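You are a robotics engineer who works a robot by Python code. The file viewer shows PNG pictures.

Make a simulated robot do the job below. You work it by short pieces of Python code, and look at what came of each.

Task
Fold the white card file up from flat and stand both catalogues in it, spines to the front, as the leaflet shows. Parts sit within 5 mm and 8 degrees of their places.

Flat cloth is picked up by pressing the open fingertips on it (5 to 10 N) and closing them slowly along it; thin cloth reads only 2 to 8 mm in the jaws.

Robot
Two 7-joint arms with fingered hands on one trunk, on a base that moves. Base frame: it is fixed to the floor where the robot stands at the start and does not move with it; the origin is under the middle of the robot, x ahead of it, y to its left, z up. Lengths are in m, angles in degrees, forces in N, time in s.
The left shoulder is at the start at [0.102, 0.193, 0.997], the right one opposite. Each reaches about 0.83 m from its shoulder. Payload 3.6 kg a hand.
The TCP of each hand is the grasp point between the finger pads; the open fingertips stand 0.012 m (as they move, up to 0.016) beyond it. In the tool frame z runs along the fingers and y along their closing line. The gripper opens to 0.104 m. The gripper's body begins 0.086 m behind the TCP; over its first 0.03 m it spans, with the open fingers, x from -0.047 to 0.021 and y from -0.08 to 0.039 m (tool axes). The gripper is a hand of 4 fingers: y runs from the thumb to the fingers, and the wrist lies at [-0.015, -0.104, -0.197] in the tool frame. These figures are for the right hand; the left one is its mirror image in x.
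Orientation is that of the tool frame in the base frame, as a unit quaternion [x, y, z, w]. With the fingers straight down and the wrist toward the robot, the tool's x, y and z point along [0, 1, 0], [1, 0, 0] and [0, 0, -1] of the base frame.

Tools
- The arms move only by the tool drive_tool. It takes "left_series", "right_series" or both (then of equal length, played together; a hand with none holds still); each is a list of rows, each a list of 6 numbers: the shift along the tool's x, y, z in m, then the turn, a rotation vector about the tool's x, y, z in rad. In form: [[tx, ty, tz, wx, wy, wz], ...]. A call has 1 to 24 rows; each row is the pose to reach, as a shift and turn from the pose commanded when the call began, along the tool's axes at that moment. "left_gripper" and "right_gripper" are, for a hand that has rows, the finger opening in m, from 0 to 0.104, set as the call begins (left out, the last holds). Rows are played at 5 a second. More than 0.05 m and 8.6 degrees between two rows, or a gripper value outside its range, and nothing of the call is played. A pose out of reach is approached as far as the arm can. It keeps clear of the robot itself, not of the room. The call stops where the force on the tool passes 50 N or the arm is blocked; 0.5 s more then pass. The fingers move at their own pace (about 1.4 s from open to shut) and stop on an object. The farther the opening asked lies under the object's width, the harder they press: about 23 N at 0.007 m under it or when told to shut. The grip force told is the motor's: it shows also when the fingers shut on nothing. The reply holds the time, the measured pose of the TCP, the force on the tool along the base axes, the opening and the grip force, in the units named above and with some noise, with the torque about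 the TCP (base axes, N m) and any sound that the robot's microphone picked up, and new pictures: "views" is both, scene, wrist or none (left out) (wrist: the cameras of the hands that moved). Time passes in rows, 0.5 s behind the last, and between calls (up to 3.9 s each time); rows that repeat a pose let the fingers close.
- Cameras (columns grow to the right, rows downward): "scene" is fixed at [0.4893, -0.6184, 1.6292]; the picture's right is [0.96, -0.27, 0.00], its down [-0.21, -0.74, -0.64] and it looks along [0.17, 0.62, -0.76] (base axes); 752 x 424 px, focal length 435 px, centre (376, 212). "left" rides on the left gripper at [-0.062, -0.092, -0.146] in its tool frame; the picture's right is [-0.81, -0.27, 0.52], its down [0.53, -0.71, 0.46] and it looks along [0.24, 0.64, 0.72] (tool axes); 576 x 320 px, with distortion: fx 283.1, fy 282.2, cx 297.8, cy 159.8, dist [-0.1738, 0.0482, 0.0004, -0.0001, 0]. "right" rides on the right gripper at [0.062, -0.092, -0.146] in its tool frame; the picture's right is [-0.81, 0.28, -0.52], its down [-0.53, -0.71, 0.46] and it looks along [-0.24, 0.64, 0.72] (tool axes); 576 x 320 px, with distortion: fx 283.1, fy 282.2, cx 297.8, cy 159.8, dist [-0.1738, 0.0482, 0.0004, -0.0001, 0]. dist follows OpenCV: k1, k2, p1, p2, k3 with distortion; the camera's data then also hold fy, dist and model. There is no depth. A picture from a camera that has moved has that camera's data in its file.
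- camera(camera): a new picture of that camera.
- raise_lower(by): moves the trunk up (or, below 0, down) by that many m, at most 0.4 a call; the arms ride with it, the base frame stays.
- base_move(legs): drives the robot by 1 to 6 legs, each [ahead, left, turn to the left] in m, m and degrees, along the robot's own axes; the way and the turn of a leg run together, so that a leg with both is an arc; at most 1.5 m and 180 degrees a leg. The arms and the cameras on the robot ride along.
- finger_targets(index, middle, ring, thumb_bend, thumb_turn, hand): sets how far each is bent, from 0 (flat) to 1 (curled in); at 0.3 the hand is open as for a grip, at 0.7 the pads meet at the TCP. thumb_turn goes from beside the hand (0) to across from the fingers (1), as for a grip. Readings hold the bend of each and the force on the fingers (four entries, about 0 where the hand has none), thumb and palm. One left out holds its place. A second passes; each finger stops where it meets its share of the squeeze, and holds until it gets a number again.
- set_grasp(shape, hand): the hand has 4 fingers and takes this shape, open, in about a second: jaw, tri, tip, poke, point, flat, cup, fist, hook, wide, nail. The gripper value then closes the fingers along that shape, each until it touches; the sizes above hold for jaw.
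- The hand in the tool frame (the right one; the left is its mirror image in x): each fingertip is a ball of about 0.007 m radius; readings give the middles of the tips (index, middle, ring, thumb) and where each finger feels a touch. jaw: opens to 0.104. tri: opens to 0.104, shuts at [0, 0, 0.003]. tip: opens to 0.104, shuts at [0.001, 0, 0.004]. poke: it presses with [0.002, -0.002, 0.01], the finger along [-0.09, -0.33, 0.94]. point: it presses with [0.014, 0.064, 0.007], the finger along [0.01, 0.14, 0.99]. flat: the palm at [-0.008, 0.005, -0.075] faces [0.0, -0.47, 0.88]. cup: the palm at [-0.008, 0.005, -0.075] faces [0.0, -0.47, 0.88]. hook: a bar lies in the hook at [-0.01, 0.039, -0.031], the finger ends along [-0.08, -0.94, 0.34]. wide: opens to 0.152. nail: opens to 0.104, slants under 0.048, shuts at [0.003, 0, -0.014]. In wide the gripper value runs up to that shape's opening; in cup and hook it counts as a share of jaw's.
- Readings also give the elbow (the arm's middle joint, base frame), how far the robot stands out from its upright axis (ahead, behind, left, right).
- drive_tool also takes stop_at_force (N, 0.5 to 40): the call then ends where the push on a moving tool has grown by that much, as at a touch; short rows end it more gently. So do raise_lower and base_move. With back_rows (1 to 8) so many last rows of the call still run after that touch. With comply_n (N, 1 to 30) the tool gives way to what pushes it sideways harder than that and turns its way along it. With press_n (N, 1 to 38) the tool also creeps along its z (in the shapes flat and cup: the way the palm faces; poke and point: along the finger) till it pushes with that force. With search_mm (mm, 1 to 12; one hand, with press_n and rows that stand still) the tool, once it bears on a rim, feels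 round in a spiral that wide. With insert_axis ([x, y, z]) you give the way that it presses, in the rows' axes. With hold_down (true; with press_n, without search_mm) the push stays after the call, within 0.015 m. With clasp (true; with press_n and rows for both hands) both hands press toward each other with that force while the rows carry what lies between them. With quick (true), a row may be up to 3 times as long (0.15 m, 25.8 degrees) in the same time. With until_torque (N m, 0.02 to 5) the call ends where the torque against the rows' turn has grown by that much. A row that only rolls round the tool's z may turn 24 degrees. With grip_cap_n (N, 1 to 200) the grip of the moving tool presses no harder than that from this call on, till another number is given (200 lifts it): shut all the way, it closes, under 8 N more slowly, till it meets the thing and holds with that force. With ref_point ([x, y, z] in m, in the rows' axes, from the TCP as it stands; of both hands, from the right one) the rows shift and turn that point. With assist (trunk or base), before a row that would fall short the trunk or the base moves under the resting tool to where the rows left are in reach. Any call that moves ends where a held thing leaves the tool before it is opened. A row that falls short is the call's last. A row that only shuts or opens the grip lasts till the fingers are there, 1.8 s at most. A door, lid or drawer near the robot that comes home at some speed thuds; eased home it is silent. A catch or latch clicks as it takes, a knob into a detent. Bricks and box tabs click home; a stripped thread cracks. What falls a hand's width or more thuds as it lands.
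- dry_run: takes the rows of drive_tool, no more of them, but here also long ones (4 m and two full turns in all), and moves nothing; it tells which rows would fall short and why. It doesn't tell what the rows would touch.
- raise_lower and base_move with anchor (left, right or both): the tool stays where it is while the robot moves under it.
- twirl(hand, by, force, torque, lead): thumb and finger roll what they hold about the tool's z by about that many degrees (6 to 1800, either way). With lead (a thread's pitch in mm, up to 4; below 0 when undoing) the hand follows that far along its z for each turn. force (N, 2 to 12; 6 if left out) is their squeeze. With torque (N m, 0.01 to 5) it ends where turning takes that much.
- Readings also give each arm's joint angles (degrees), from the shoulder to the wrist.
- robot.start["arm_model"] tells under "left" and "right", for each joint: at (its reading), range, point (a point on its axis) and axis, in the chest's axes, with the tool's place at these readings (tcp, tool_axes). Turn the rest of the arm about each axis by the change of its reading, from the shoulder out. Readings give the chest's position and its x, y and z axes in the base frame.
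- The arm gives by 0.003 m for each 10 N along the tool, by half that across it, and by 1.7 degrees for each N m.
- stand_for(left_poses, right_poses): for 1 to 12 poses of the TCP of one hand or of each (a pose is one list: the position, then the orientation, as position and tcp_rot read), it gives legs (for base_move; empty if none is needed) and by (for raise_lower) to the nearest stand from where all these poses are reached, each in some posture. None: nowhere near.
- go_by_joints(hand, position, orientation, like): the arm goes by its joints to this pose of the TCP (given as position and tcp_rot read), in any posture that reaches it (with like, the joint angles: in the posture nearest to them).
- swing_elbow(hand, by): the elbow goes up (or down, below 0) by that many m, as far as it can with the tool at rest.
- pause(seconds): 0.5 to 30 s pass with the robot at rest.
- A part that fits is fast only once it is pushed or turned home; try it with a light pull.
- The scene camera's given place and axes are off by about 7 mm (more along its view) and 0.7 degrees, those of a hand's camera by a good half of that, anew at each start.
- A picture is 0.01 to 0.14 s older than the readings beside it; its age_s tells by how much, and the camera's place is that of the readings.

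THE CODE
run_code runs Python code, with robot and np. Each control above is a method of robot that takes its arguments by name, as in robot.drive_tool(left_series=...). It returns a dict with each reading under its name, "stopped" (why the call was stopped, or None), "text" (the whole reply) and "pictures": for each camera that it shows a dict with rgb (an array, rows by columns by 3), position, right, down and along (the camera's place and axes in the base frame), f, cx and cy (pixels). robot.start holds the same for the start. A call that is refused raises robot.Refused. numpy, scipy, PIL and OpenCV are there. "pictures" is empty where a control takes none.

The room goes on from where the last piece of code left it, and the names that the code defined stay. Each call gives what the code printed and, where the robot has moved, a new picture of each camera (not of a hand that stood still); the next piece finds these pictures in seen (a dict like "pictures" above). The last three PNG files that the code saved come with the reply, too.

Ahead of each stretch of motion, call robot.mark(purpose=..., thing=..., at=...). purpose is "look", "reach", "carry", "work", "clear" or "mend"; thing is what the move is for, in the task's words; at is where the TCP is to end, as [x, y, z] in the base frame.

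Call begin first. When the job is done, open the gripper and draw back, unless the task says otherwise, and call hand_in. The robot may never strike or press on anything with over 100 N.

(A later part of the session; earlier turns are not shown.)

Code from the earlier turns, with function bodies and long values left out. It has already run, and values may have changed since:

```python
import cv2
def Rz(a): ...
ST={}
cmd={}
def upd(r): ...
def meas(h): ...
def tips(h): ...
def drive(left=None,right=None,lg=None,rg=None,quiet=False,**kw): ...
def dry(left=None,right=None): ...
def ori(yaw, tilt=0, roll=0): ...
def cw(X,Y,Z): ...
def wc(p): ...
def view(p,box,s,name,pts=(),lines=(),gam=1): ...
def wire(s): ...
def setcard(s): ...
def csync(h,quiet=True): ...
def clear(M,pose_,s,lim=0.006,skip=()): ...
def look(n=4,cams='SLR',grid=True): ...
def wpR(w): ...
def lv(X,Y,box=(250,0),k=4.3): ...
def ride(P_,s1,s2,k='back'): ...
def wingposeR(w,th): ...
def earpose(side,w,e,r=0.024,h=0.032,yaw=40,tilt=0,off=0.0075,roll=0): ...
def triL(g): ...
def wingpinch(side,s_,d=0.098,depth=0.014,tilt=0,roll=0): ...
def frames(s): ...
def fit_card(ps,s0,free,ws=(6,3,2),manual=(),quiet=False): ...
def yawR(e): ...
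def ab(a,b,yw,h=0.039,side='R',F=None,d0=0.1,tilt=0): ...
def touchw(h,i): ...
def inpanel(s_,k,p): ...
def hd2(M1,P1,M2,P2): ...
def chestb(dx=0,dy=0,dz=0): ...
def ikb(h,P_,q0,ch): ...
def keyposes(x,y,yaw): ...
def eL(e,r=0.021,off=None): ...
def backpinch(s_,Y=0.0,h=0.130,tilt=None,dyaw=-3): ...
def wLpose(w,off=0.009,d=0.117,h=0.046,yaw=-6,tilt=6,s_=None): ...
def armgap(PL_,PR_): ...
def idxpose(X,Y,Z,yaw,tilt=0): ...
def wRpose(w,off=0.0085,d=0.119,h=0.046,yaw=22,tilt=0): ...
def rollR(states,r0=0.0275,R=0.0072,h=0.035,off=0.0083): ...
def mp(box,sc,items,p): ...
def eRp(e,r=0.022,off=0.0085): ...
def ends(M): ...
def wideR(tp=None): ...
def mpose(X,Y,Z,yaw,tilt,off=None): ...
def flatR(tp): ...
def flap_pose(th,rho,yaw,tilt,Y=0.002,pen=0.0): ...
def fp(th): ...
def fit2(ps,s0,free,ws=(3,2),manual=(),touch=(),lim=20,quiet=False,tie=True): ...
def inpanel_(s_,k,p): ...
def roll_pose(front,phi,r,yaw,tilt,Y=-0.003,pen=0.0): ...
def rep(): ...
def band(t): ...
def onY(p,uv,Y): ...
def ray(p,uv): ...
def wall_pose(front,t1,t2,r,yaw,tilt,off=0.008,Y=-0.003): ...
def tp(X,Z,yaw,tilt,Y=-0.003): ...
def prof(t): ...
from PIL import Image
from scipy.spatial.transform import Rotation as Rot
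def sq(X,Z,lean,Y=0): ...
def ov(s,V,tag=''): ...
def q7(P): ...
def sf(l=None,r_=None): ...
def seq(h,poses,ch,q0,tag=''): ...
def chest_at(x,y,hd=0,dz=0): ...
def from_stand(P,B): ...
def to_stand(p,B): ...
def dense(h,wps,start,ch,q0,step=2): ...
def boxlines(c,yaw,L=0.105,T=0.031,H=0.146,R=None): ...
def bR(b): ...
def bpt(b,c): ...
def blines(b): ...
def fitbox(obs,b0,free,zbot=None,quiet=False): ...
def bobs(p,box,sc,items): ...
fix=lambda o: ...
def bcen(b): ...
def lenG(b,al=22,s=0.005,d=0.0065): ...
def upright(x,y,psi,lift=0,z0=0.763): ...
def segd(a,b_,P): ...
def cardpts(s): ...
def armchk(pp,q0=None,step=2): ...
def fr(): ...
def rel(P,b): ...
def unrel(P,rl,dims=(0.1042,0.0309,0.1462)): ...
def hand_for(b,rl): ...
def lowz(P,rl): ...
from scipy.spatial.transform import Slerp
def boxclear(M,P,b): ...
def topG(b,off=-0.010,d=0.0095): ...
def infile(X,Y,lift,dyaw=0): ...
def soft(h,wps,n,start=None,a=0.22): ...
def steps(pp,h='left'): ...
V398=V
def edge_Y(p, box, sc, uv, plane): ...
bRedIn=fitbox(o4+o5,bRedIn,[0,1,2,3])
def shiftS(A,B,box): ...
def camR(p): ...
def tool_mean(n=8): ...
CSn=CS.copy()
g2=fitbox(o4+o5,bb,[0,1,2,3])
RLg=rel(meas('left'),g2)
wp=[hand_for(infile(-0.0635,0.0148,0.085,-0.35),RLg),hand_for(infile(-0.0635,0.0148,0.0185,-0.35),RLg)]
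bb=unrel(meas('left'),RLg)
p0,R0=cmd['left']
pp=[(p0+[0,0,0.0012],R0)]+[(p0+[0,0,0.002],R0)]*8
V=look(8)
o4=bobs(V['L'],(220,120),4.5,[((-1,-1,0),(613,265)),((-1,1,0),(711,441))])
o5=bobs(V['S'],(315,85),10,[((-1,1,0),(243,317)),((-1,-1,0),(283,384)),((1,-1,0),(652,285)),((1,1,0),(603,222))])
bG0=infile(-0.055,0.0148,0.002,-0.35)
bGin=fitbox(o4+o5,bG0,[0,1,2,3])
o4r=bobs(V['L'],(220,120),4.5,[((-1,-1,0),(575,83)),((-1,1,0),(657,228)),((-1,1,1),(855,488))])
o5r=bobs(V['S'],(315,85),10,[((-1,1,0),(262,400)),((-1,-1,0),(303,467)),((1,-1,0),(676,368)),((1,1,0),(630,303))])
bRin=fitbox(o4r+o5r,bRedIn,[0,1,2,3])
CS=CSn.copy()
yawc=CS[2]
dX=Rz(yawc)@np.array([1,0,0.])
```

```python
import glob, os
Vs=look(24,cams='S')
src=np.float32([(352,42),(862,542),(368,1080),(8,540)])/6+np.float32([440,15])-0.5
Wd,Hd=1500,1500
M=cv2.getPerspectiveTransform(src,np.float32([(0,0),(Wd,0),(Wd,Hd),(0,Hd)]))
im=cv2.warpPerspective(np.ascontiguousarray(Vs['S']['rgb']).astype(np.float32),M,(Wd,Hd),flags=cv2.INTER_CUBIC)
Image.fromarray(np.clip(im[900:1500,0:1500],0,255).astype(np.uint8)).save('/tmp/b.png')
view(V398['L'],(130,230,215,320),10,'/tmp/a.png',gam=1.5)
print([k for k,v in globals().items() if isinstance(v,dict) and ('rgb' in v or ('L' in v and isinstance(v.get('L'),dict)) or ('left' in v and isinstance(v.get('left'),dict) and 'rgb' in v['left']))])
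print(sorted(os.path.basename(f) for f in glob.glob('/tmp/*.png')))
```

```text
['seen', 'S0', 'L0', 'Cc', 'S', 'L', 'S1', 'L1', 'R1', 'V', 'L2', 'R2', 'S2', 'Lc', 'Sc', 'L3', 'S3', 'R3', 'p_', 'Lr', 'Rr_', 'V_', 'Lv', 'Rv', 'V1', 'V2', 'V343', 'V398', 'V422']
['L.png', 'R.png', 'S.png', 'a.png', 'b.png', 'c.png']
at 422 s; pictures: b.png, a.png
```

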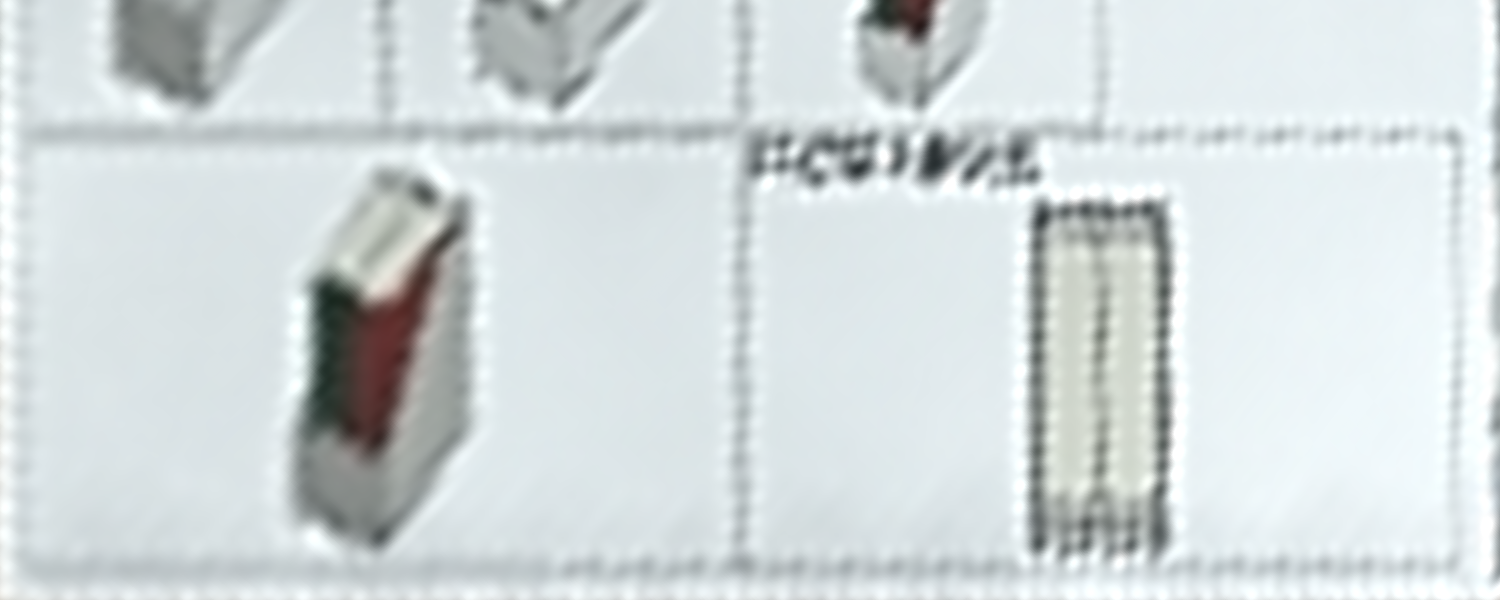

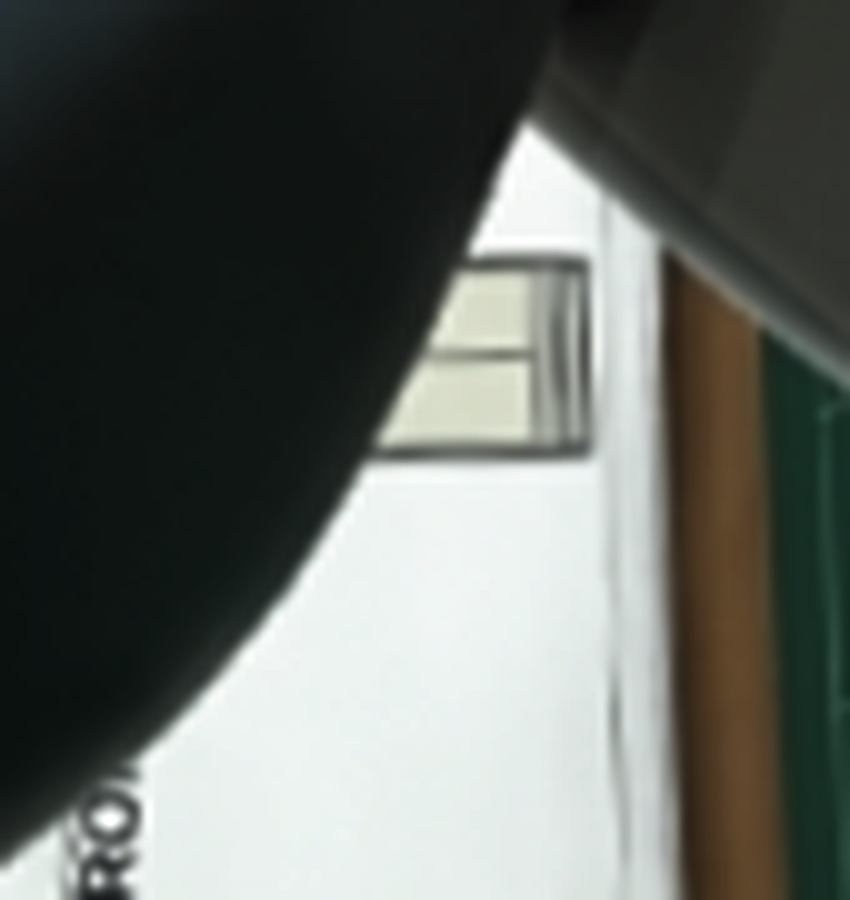

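```python
p0,R0=cmd['left']
Rd=sq(0,0,-2)[1]; print((Rz(-yawc)@Rd).round(2))
tipm=np.array([0.0,0.047,0.004])
def dragpose(X,Zc,Y=0.0158): return (cw(X,Y,Zc)-Rd@tipm,Rd)
D0=dragpose(-0.023,0.163)
wp=[(p0+[0,0,0.006],R0),dragpose(-0.040,0.169,0.0),dragpose(-0.024,0.167,0.0150),D0]
pp=soft('left',wp,7,a=0.3); print(steps(pp),[(wc(P[0])*1000).round(0).tolist() for P in pp])
print([boxclear(triL(0.08),P,bGin) for P in pp],[boxclear(triL(0.08),P,bRin) for P in pp],clear(triL(0.08),dragpose(-0.023,0.156),CS,0.012))
robot.mark(purpose='mend',thing='green catalogue',at=dragpose(-0.034,0.157)[0].round(4).tolist())
r=drive(left=pp,lg=0.08,grip_cap_n=200); fr(); print([(wc(t)*1000).round(1).tolist() for t in tips('left')])
V=look(6)
view(V['S'],(315,85,410,185),10,'/tmp/b.png',pts=list(tips('left')))
view(V['L'],(220,100,490,300),4.5,'/tmp/a.png',gam=0.7,lines=blines(bGin)+blines(bRin))
```

```text
[[ 1.   -0.   -0.03]
 [-0.   -1.   -0.  ]
 [-0.03  0.   -1.  ]]
(np.float64(0.0198), np.float64(0.6)) [[-64.0, 12.0, 169.0], [-63.0, 14.0, 172.0], [-54.0, 28.0, 173.0], [-42.0, 44.0, 173.0], [-31.0, 56.0, 173.0], [-24.0, 62.0, 171.0], [-23.0, 63.0, 167.0]]
[('th2', 25), ('th2', 29), ('mid2', 20), ('mid2', 11), ('mid2', 11), ('mid2', 9), ('mid2', 5)] [('mid2', 8), ('mid2', 10), ('mid2', 11), ('mid2', 11), ('mid2', 15), ('mid2', 18), ('mid2', 16)] {'mid2-back': 7.6}
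t 423.8 stopped None []
left [0.7331, 0.3534, 0.9308] F [-0.2, -0.2, -0.3] gap 0.0788 grip 0.1 ff [0.0, 0.0, 0.0, 0.1, 0.0, 0.1] q [111.2, 76.2, -69.4, 52.6, 119.2, -97.8, -86.8] elb [0.4597, 0.3779, 1.1016]
  err mm [-0.9  0.1 -0.2] deg 0.3
["left joints allow a turn about the tool's z of: [20.0, -170.0]", 'stops so far: 1, the hardest at 50 N']
bend [0.39, 0.4, 0.95, 0.39, 0.99] tips [[-0.009, 0.0469, 0.0042], [0.0081, 0.0478, 0.0043], [0.0252, -0.0073, -0.0554], [-0.0003, -0.0478, 0.0031]] 
 ff [0.0, 0.0, 0.0, 0.1, 0.0, 0.1] touch [[-0.0078, 0.0138, 0.0045], [0.0093, 0.0136, 0.0048], None, [0.0002, -0.0188, 0.0034]] 
 F [-0.2, -0.2, -0.3] [0.01, 0.09, 0.11] T [0.01, 0.02, -0.03] grip 0.1 gap 0.0788 pos [0.7331, 0.3534, 0.9308]
[[-32.9, 16.1, 162.9], [-15.8, 15.2, 162.3], [3.2, 70.4, 221.4], [-24.0, 110.8, 163.6]]
at 424 s; pictures: scene, left, b.png, a.png
```

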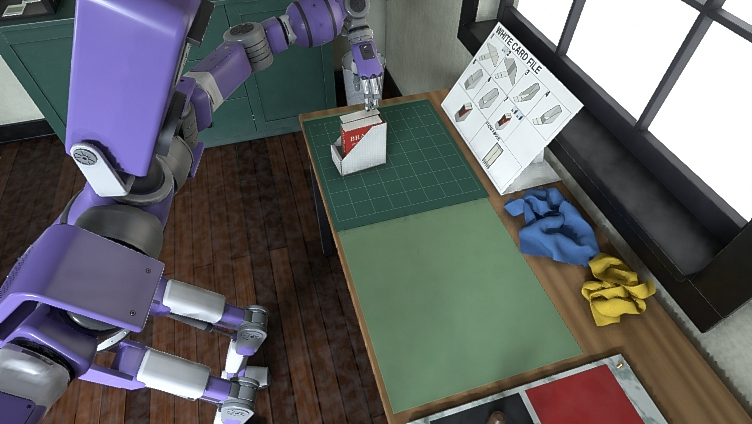

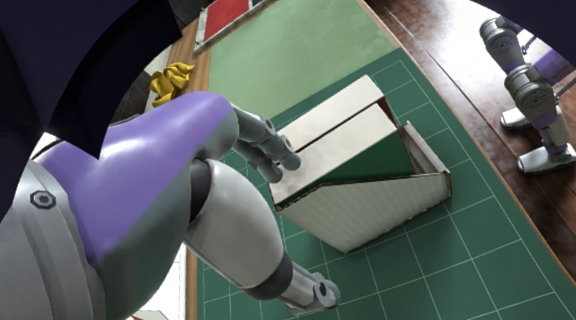

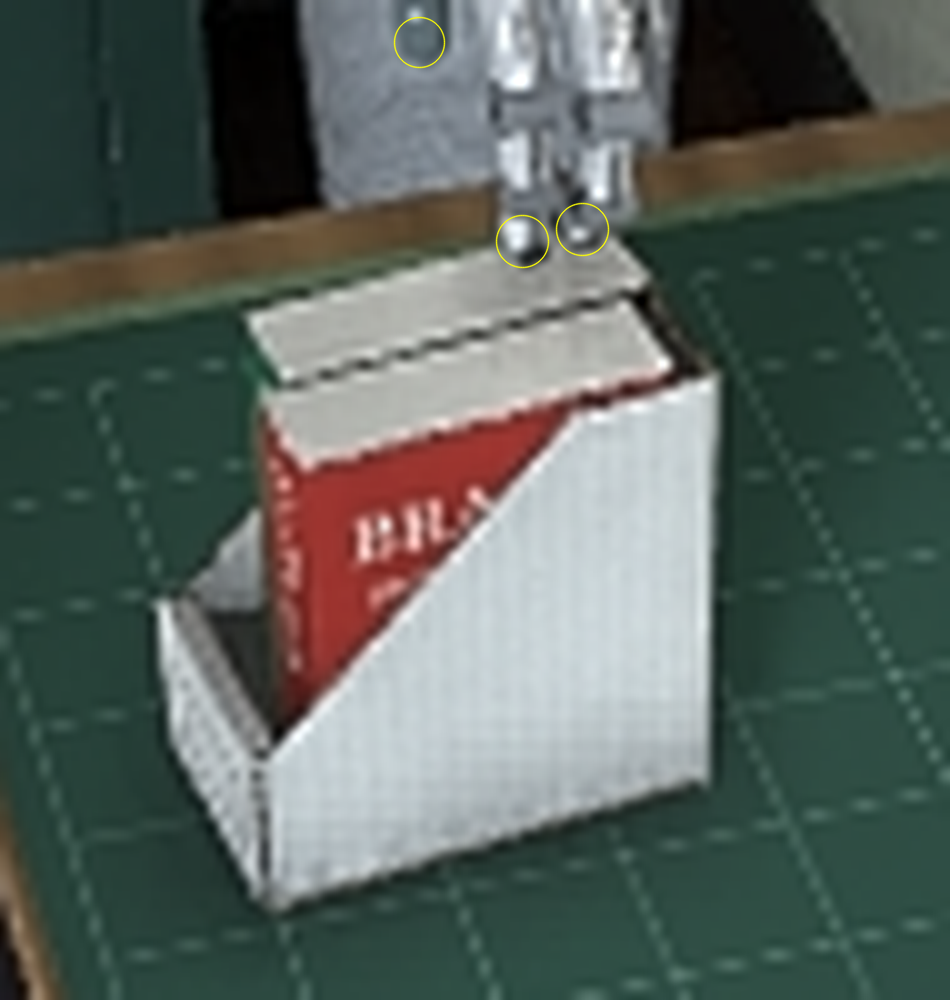

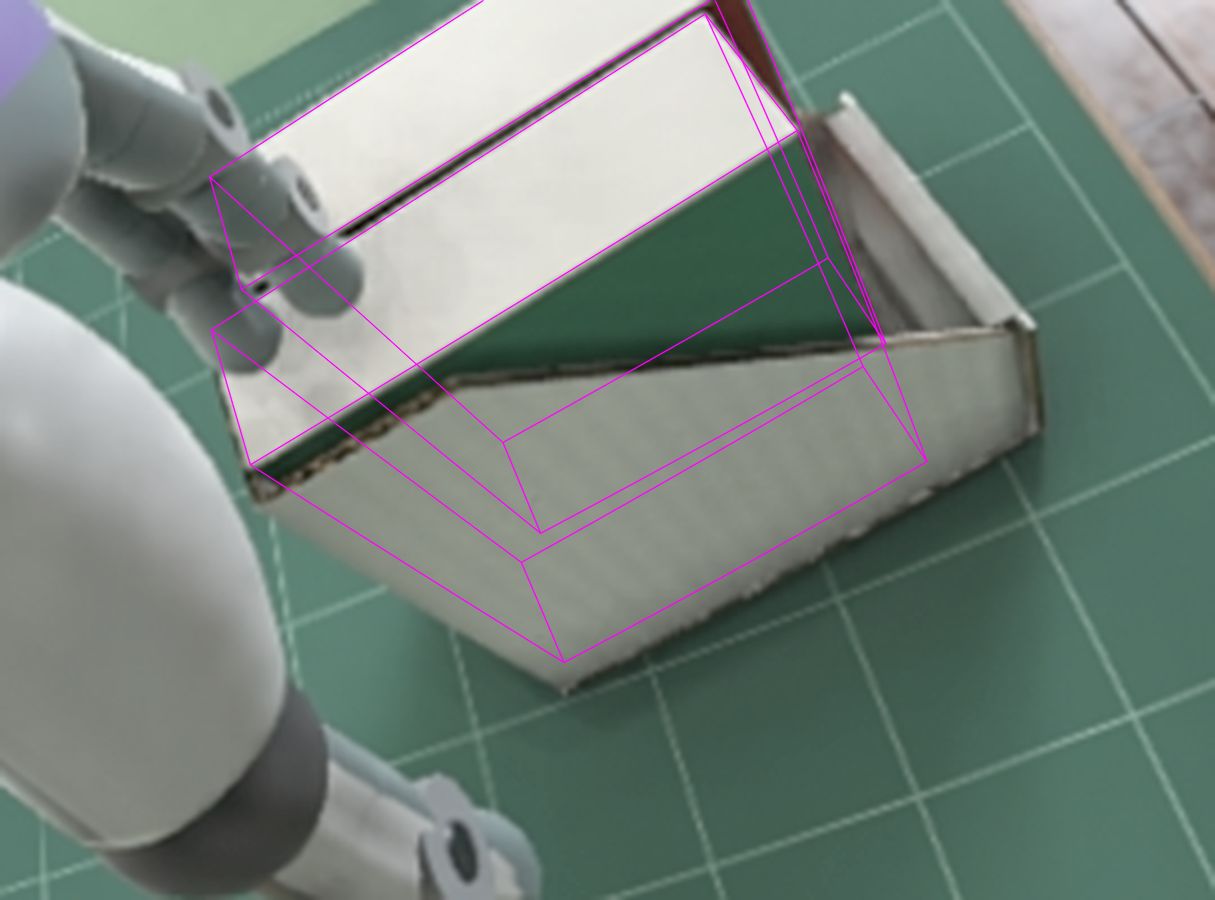

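```python
p0,R0=cmd['left']; T0=meas('left')[0]
pp=[(p0,R0)]*5+[(p0-dX*d_,R0) for d_ in (0.001,0.0025,0.004,0.0055,0.007)]
r=drive(left=pp,press_n=7); fr(); print('F card',(Rz(-yawc)@np.array(ST['left_ft_force'])).round(1),'moved',(Rz(-yawc)@(meas('left')[0]-T0)*1000).round(1)); print([(wc(t)*1000).round(1).tolist() for t in tips('left')])
V=look(8)
view(V['S'],(315,85,410,185),10,'/tmp/b.png',lines=blines(bGin)+wire(CS))
view(V['L'],(240,60,480,270),5,'/tmp/a.png',gam=0.8,lines=blines(bGin)[:4]+blines(bRin)[:4]+wire(CS))
```

```text
t 426.2 stopped None []
left [0.7272, 0.3521, 0.9267] F [1.5, 0.0, 7.3] gap 0.0801 grip 0.1 ff [0.1, 6.5, 0.0, 0.0, 0.0, 0.1] q [109.1, 78.1, -69.1, 55.6, 121.1, -95.9, -86.4] elb [0.4526, 0.3834, 1.099]
  err mm [ 0.2 -0.2 -4.3] deg 0.9
["left joints allow a turn about the tool's z of: [30.0, -170.0]", 'stops so far: 1, the hardest at 50 N']
bend [0.39, 0.38, 0.95, 0.39, 0.99] tips [[-0.009, 0.0469, 0.0042], [0.0087, 0.0479, 0.0038], [0.0252, -0.0073, -0.0554], [-0.0003, -0.0478, 0.0031]] 
 ff [0.1, 6.5, 0.0, 0.0, 0.0, 0.1] touch [None, [0.0125, 0.0493, 0.012], None, None] 
 F [1.5, 0.0, 7.3] [0.01, 0.09, 0.11] T [-0.27, -0.17, 0.13] grip 0.1 gap 0.0801 pos [0.7272, 0.3521, 0.9267]
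F card [ 1.5 -0.2  7.3] moved [-6.  -0.4 -4.1]
[[-38.5, 15.6, 159.4], [-20.8, 14.7, 159.3], [-3.0, 70.8, 217.2], [-30.4, 110.3, 158.9]]
at 426 s; pictures: scene, left, b.png, a.png
```

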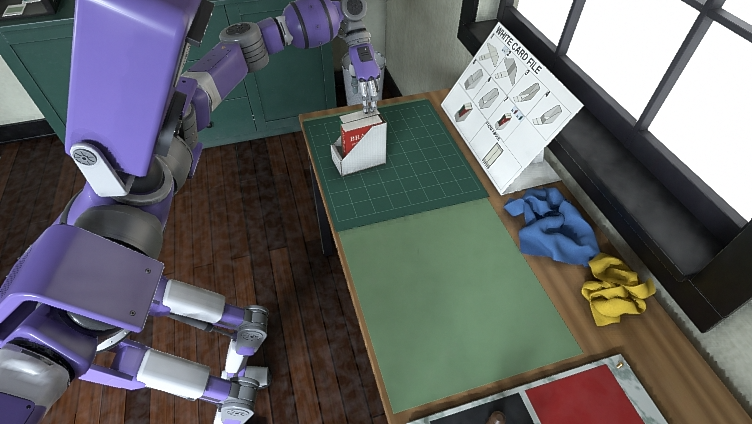

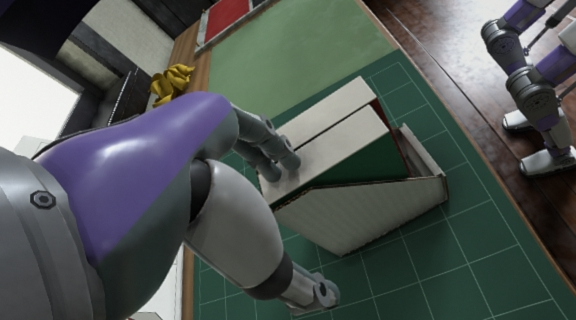

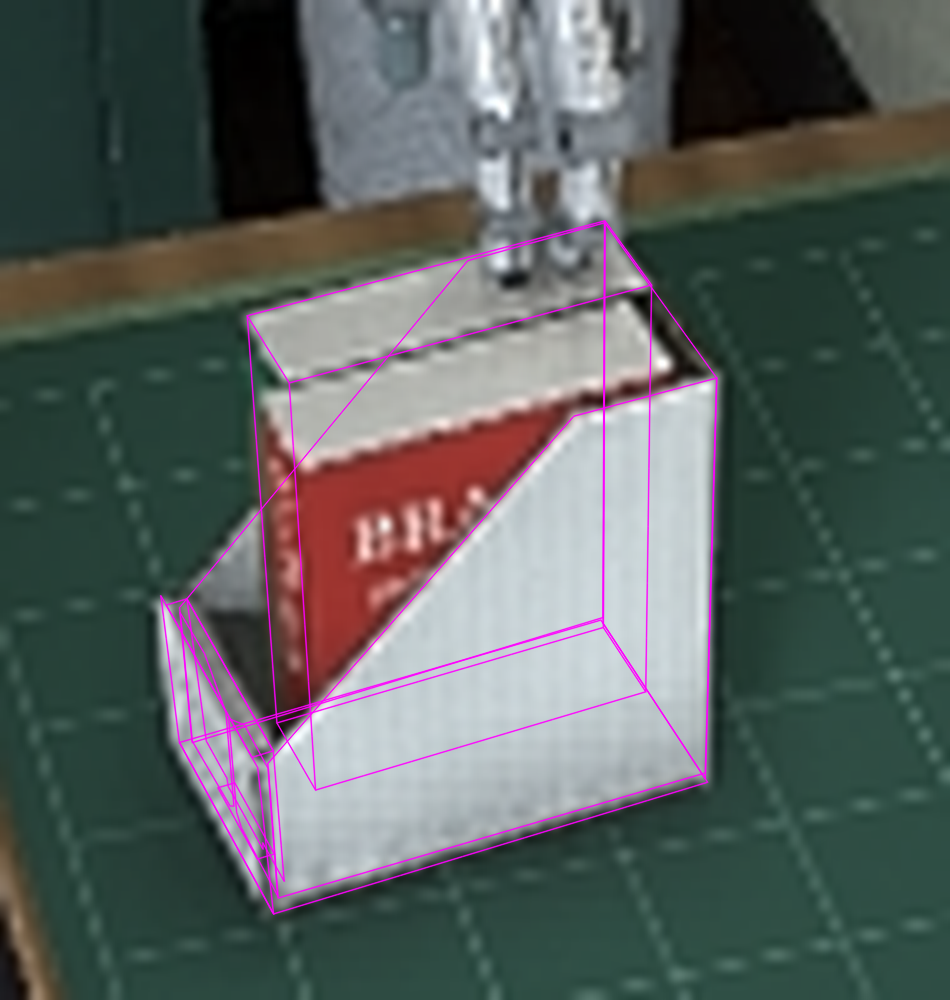

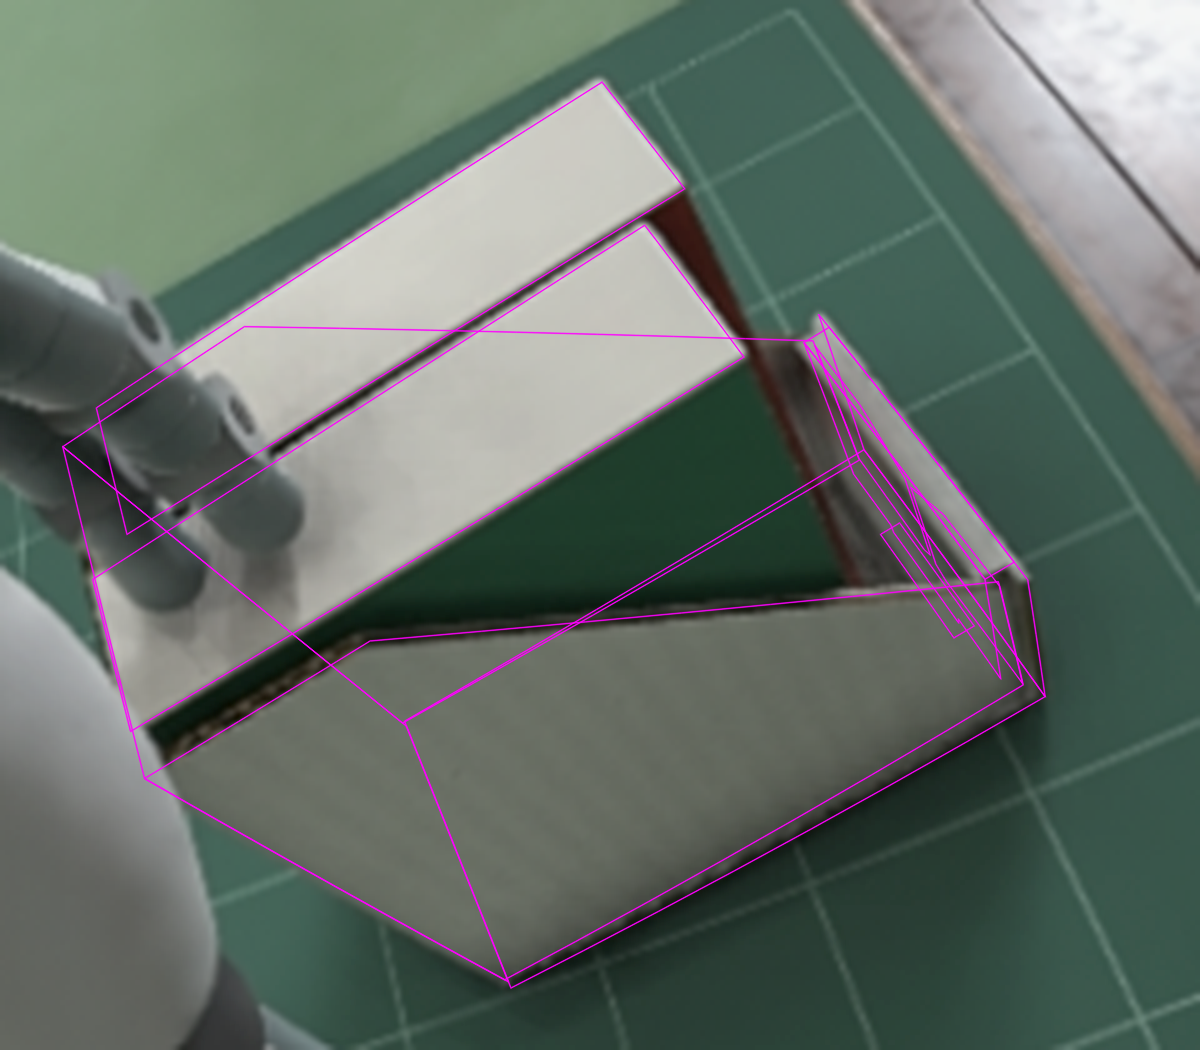

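```python
csync('left',quiet=False)
p0,R0=cmd['left']
tipm=np.array([0.012,0.089,-0.010]); Rd=ori(yawc-10)
def dragpose(X,Zc,Y=0.0158): return (cw(X,Y,Zc)-Rd@tipm,Rd)
D0=dragpose(-0.016,0.190)
S_=Slerp([0,1],Rot.from_matrix([R0,Rd]))
wp=[(p0+[0,0,0.012],R0),(p0*0.7+D0[0]*0.3+[0,0,0.02],S_(0.25).as_matrix()),D0]
pp=soft('left',wp,14,a=0.2); print(steps(pp),[(wc(P[0])*1000).round(0).tolist() for P in pp])
print([min(boxclear(triL(0.08),P,bGin)[1],boxclear(triL(0.08),P,bRin)[1]) for P in pp])
D1=dragpose(-0.016,0.157); D2=dragpose(-0.028,0.157)
print(boxclear(triL(0.08),D1,bGin),[ (n_,boxclear([m for m in triL(0.08) if m[0].startswith(n_)],D1,b_)) for n_ in ('th','ring') for b_ in (bGin,bRin)])
armchk(pp+[D1,D2],step=4); dry(left=pp+[D1,D2])
```

```text
left cmd-meas mm [-0.9 -0.2 -3.8] deg [ 0.74  0.44 -0.38]
(np.float64(0.0129), np.float64(7.4)) [[-31.0, 62.0, 167.0], [-32.0, 62.0, 175.0], [-39.0, 58.0, 182.0], [-49.0, 52.0, 185.0], [-57.0, 47.0, 185.0], [-65.0, 43.0, 185.0], [-72.0, 39.0, 185.0], [-78.0, 35.0, 185.0], [-85.0, 31.0, 184.0], [-91.0, 28.0, 184.0], [-97.0, 24.0, 182.0], [-102.0, 22.0, 181.0], [-105.0, 20.0, 180.0], [-106.0, 19.0, 180.0]]
[5, 13, 20, 23, 23, 23, 23, 23, 22, 22, 21, 20, 19, 19]
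('mid2', -14) [('th', ('th2', 39)), ('th', ('th2', 41)), ('ring', ('ring1', 23)), ('ring', ('ring1', 46))]
0 [0.726 0.352 0.931] [110.  78. -69.  56. 120. -97. -85.] 0.0 elb [0.45 0.39 1.1 ] wr [0.73 0.46 1.13] file-forearm 0.246 reach 0.557
4 [0.702 0.333 0.949] [108.  94. -70.  84. 121. -75. -56.] 0.0 elb [0.38 0.42 1.12] wr [0.66 0.43 1.15] file-forearm 0.265 reach 0.486
8 [0.677 0.313 0.948] [105. 107. -71. 108. 105. -56. -15.] 0.0 elb [0.31 0.43 1.14] wr [0.59 0.38 1.15] file-forearm 0.272 reach 0.399
12 [0.659 0.299 0.944] [102. 111. -69. 124.  79. -55.  31.] 0.0 elb [0.29 0.43 1.15] wr [0.56 0.32 1.14] file-forearm 0.284 reach 0.333
15 [0.646 0.297 0.911] [101. 113. -75. 128.  72. -49.  37.] 0.0 elb [0.28 0.43 1.15] wr [0.54 0.31 1.11] file-forearm 0.266 reach 0.318
every row is in reach
left fingertips at the last pose, as now bent (base frame): [[0.693, 0.286, 0.907], [0.694, 0.304, 0.907], [0.64, 0.322, 0.967], [0.598, 0.298, 0.908]]
at 426 s; pictures: scene
```

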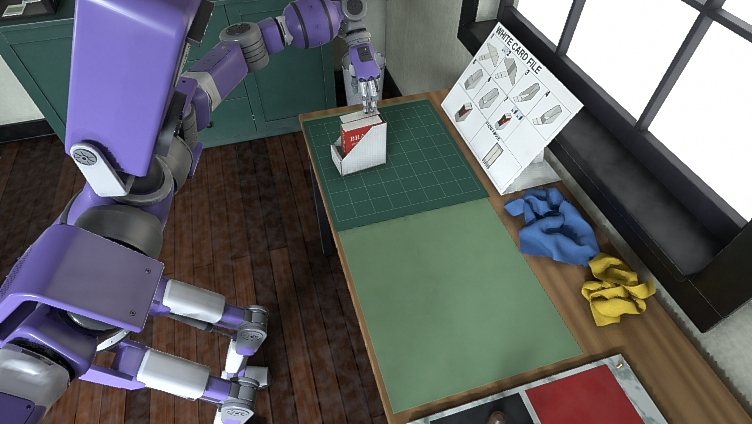

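```python
print(cmd['left'])
print(len(pp))
for p in pp: print(np.round(cw.__call__(*[0,0,0]) if False else p[0],4))
print(bGin,bRin)
```

```text
(array([0.72634575, 0.35187122, 0.92289605]), array([[ 9.88792660e-01,  1.45269712e-01, -3.44352543e-02],
       [ 1.45182862e-01, -9.89392091e-01, -5.02264833e-03],
       [-3.47996069e-02, -3.30509606e-05, -9.99394310e-01]]))
14
[0.7263 0.3519 0.9308]
[0.7254 0.3511 0.9394]
[0.7191 0.3462 0.9457]
[0.7093 0.3385 0.9489]
[0.702  0.3328 0.9492]
[0.6956 0.3277 0.9492]
[0.6892 0.3227 0.9491]
[0.683  0.3178 0.9488]
[0.6771 0.3132 0.9483]
[0.6714 0.3087 0.9476]
[0.6661 0.3045 0.9465]
[0.6617 0.3011 0.9453]
[0.659  0.299  0.9443]
[0.6583 0.2984 0.944 ]
[0.70959146 0.30233016 0.91450921 8.45727466 0.         0.
 0.1042     0.0309     0.1462    ] [ 7.06224260e-01  2.67218094e-01  9.14352563e-01  7.08029813e+00
 -8.35214882e-04 -1.15510540e-01  1.04200000e-01  3.09000000e-02
  1.46200000e-01]
at 426 s; pictures: none, as the robot has not moved
```

```python
V=look(4)
fr()
view(V['S'],(380,0,620,180),4,'s.png',pts=tips('left'),lines=blines(bGin))
view(V['L'],(0,0,576,320),2,'l.png',pts=tips('left'),lines=blines(bGin))
view(V['R'],(0,0,576,320),2,'r.png',lines=blines(bGin))
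print(Rd.round(3)); print(D0[0], wc(D0[0]))
print([wc(t).round(4) for t in tips('left')])
```

```text
bend [0.39, 0.38, 0.95, 0.39, 0.99] tips [[-0.009, 0.0469, 0.0042], [0.0087, 0.0479, 0.0038], [0.0252, -0.0073, -0.0554], [-0.0003, -0.0478, 0.0031]] 
 ff [0.1, 6.5, 0.0, 0.0, 0.0, 0.1] touch [None, [0.0125, 0.0493, 0.012], None, None] 
 F [1.5, 0.0, 7.3] [0.01, 0.09, 0.11] T [-0.27, -0.17, 0.13] grip 0.1 gap 0.0801 pos [0.7272, 0.3521, 0.9267]
[[ 0.029  1.     0.   ]
 [ 1.    -0.029  0.   ]
 [ 0.     0.    -1.   ]]
[0.65826651 0.29837663 0.94401256] [-0.10573167  0.01943699  0.18      ]
[array([-0.0385,  0.0156,  0.1594]), array([-0.0208,  0.0147,  0.1593]), array([-0.003 ,  0.0708,  0.2172]), array([-0.0304,  0.1103,  0.1589])]
at 426 s; pictures: s.png, l.png, r.png
```

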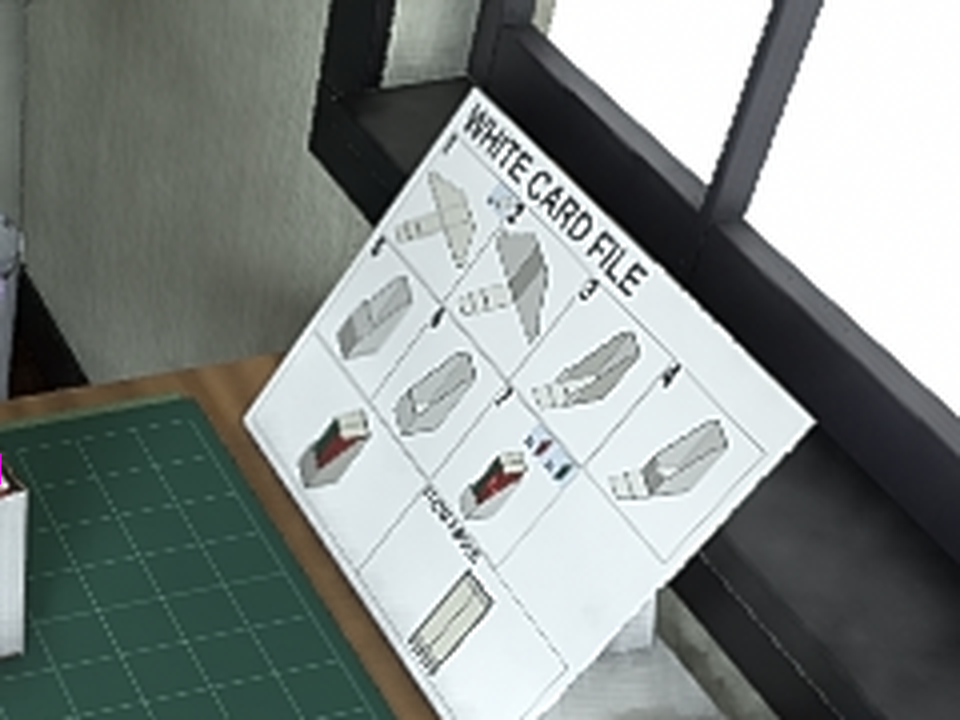

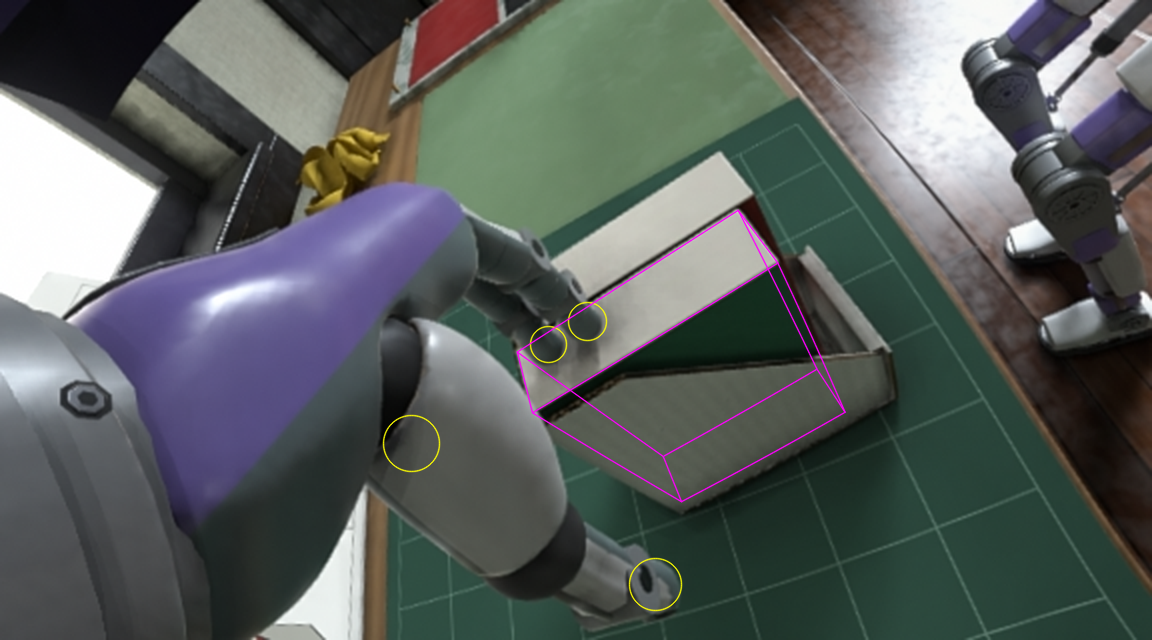

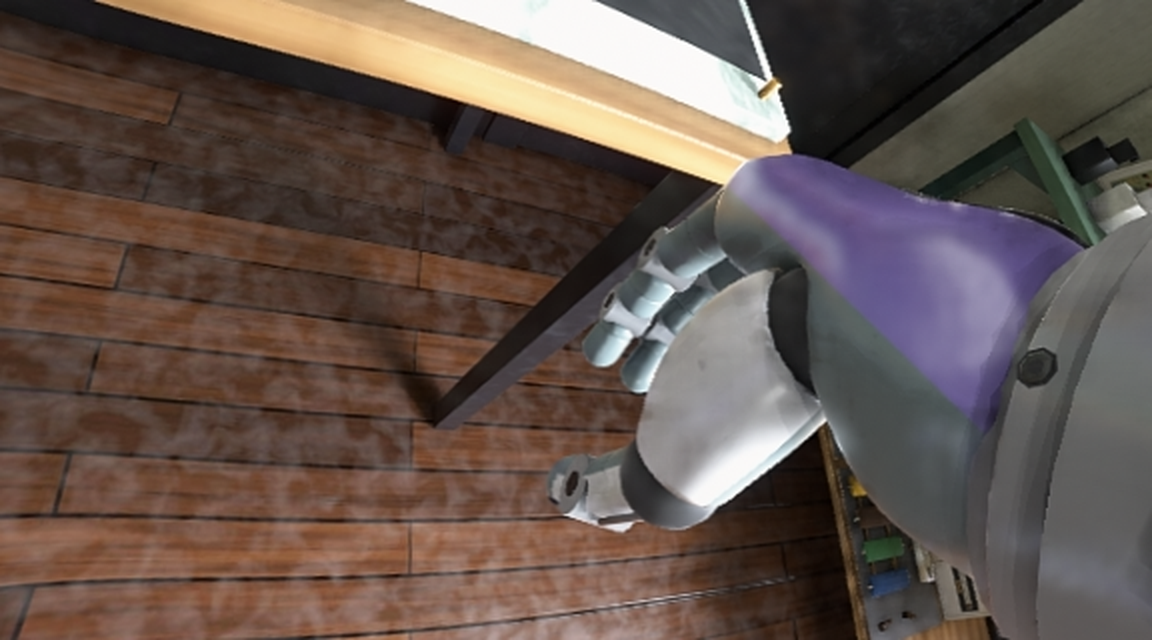

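```python
robot.mark(purpose='mend',thing='green catalogue',at=[float(x) for x in D0[0]])
print(steps(pp))
r=drive(left=pp)
r=upd(robot.finger_targets(index=0.02,middle=0.08,hand='left'))
fr()
print([wc(t).round(4) for t in tips('left')])
```

```text
(np.float64(0.0129), np.float64(7.4))
t 429.4 stopped None []
left [0.659, 0.2976, 0.9448] F [0.8, 0.5, 1.0] gap 0.0797 grip 0.1 ff [0.0, 0.0, 0.1, 0.0, 0.0, 0.1] q [99.4, 111.9, -67.6, 124.8, 77.9, -54.1, 33.9] elb [0.2869, 0.4269, 1.1586]
  err mm [ 0.7 -0.8  0.8] deg 0.2
["left joints allow a turn about the tool's z of: [130.0, -70.0]", 'stops so far: 1, the hardest at 50 N']
bend [0.11, 0.15, 0.95, 0.44, 0.98] tips [[-0.0101, 0.0833, -0.011], [0.0115, 0.0848, -0.0047], [0.0252, -0.0073, -0.0554], [-0.0003, -0.0478, 0.0031]] 
 ff [0.1, 0.0, 0.0, 0.0, 0.0, 0.0] touch [None, [0.0125, 0.0493, 0.012], None, None] 
 F [-0.2, 0.0, -0.6] [0.06, 0.1, 0.04] T [0.0, 0.0, 0.02] grip 0.2 gap 0.1173 pos [0.6591, 0.2974, 0.9447]
[array([-0.0247, -0.0058,  0.1917]), array([-0.0195,  0.0152,  0.1854]), array([-0.1079,  0.0444,  0.2361]), array([-0.1522,  0.0262,  0.1776])]
at 431 s; pictures: scene, left
```

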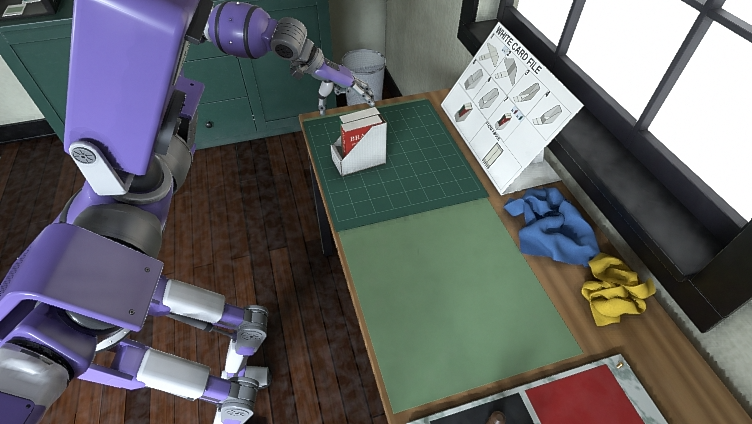

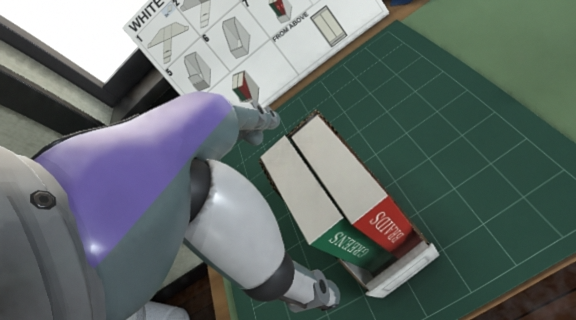

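```python
r=robot.camera(camera='left'); print([k for k in r.keys()][:40]); upd(r); fr()
V=look(4,'SL')
view(V['L'],(230,90,460,320),4,'l.png',pts=tips('left'),lines=blines(bGin)+blines(bRin))
view(V['L'],(230,90,460,320),4,'l2.png')
view(V['S'],(300,60,420,190),7,'s.png',pts=tips('left'))
print([wc(t).round(4) for t in tips('left')])
```

```text
['stopped', 'text', 'taken', 'pictures']
bend [0.11, 0.15, 0.95, 0.44, 0.98] tips [[-0.0101, 0.0833, -0.011], [0.0115, 0.0848, -0.0047], [0.0252, -0.0073, -0.0554], [-0.0003, -0.0478, 0.0031]] 
 ff [0.1, 0.0, 0.0, 0.0, 0.0, 0.0] touch [None, [0.0125, 0.0493, 0.012], None, None] 
 F [-0.2, 0.0, -0.6] [0.06, 0.1, 0.04] T [0.0, 0.0, 0.02] grip 0.2 gap 0.1173 pos [0.6591, 0.2974, 0.9447]
[array([-0.0247, -0.0058,  0.1917]), array([-0.0195,  0.0152,  0.1854]), array([-0.1079,  0.0444,  0.2361]), array([-0.1522,  0.0262,  0.1776])]
at 431 s; pictures: l.png, l2.png, s.png
```

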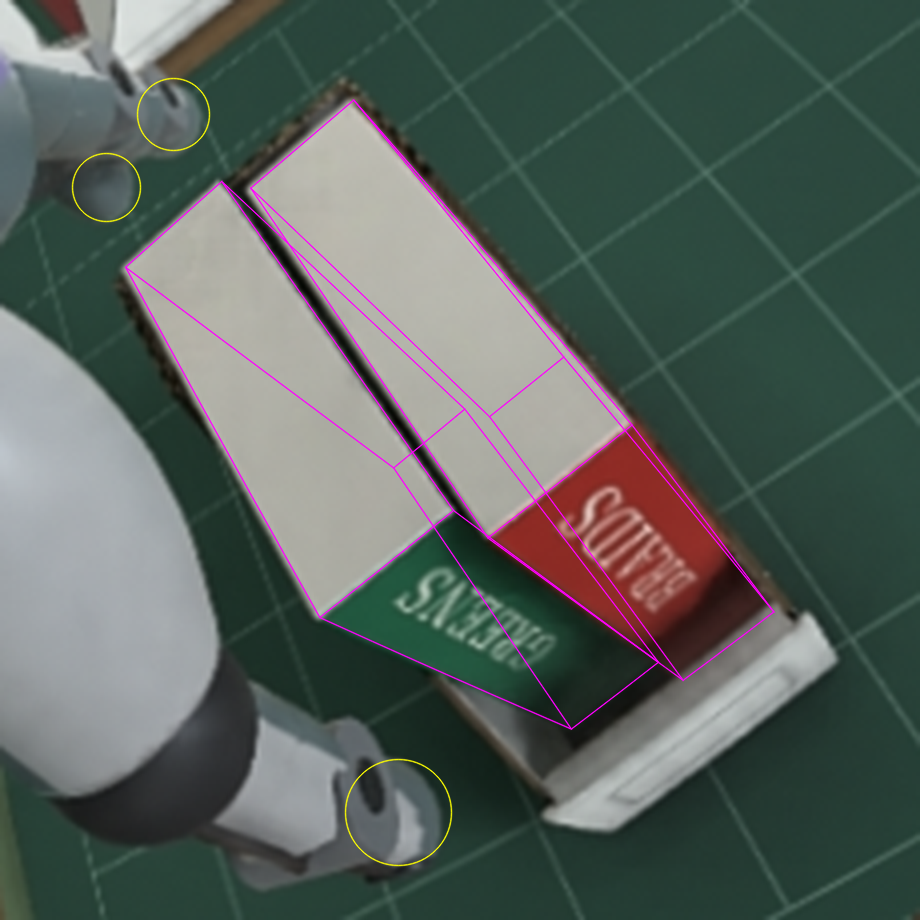

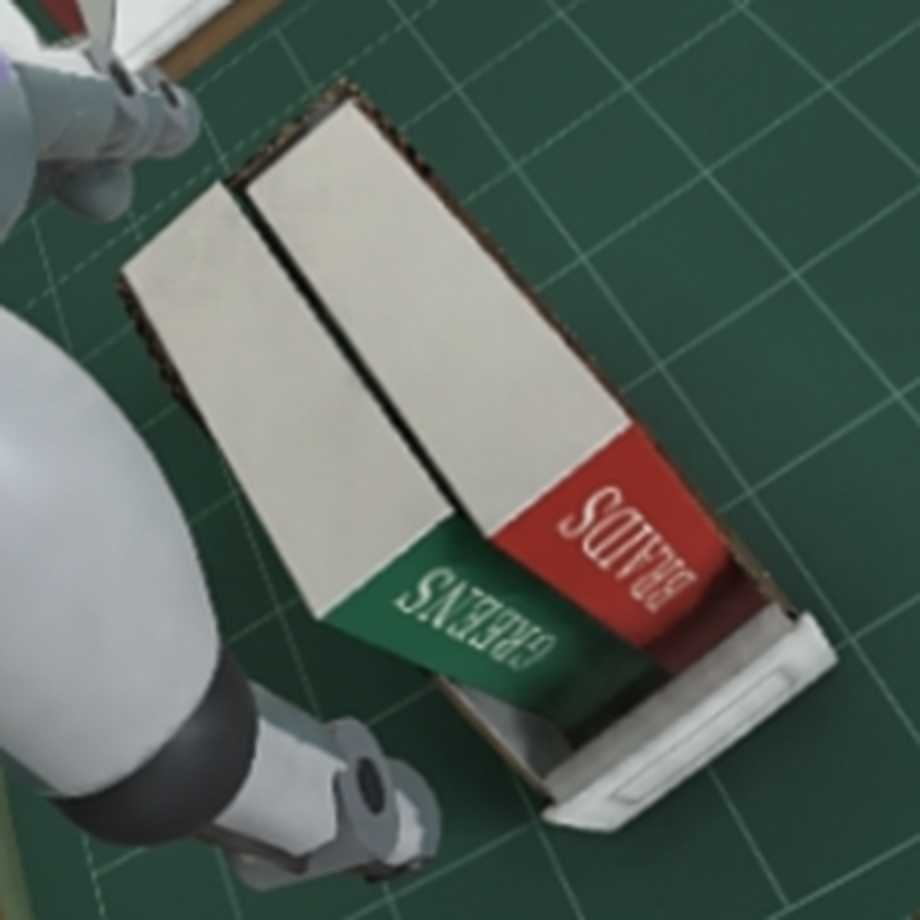

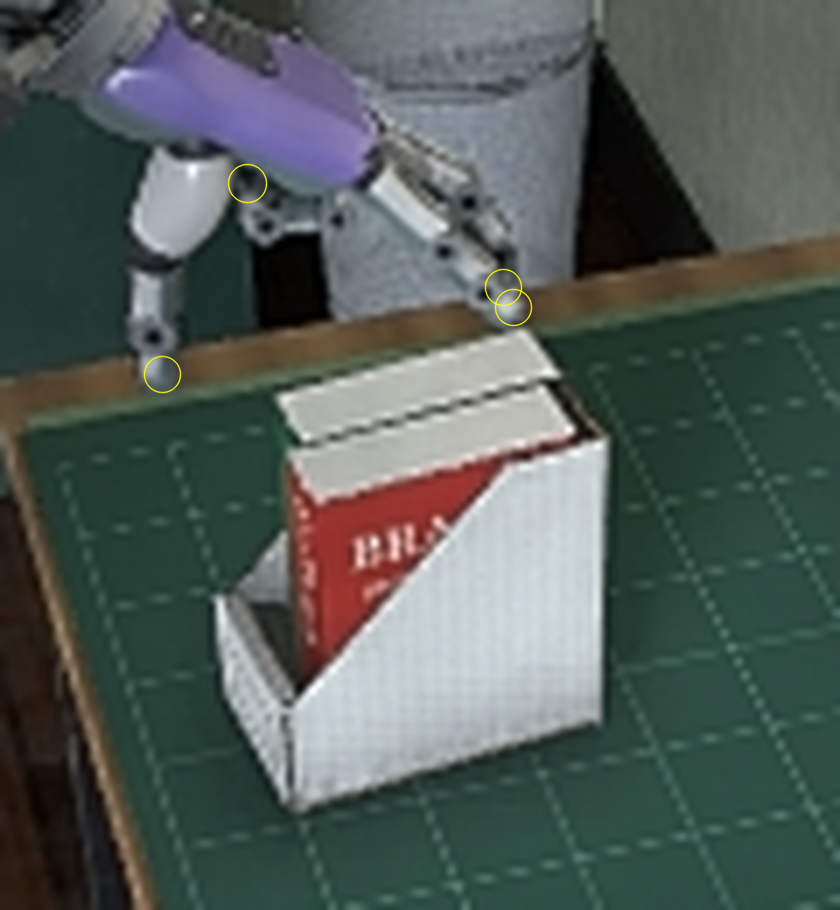

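```python
p0,R0=cmd['left']
tgt=(p0+np.array([0,0,-0.038])+dX*0.001,R0)
robot.mark(purpose='mend',thing='green catalogue',at=[float(x) for x in (p0+np.array([0,0,-0.032]))])
pp=[(p0+(tgt[0]-p0)*s,R0) for s in np.linspace(0,1,9)[1:]]
r=drive(left=pp,stop_at_force=3.0)
fr(); csync('left',False)
print([wc(t).round(4) for t in tips('left')], wc(touchw('left',1)))
```

```text
t 432.9 stopped stopped in row 8 (left hand): the force on the tool changed by as much as was asked; the commanded pose now lies on the row's line, as far along as the tool got []
left [0.6603, 0.2984, 0.9102] F [0.4, 0.4, 2.3] gap 0.1311 grip 1.3 ff [0.0, 2.4, 0.0, 0.1, 0.0, 0.0] q [96.8, 111.2, -72.7, 124.8, 71.6, -47.7, 37.5] elb [0.2899, 0.4274, 1.1558]
  err mm [ 1.  -0.1  4.2] deg 0.5
["left joints allow a turn about the tool's z of: [200.0, -80.0]", 'stops so far: 1, the hardest at 50 N', "stopped in row 8 (left hand): the force on the tool changed by as much as was asked; the commanded pose now lies on the row's line, as far along as the tool got"]
bend [0.0, 0.08, 0.95, 0.45, 0.98] tips [[-0.0112, 0.0962, -0.0226], [0.0113, 0.0954, -0.0087], [0.0252, -0.0073, -0.0554], [-0.0003, -0.0478, 0.0031]] 
 ff [0.0, 2.4, 0.0, 0.1, 0.0, 0.0] touch [None, [0.0109, 0.0949, -0.0041], None, None] 
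 F [0.4, 0.4, 2.3] [0.06, 0.1, 0.04] T [0.03, -0.25, 0.06] grip 1.3 gap 0.1311 pos [0.6603, 0.2984, 0.9102]
left cmd-meas mm [-1.3  0.3  0.1] deg [ 0.09  0.4  -0.19]
[array([-0.011 , -0.0082,  0.1695]), array([-0.0078,  0.0141,  0.1555]), array([-0.107 ,  0.0454,  0.2015]), array([-0.1508,  0.027 ,  0.1427])] [-0.00837661  0.0137496   0.15094564]
at 433 s; pictures: scene, left
```

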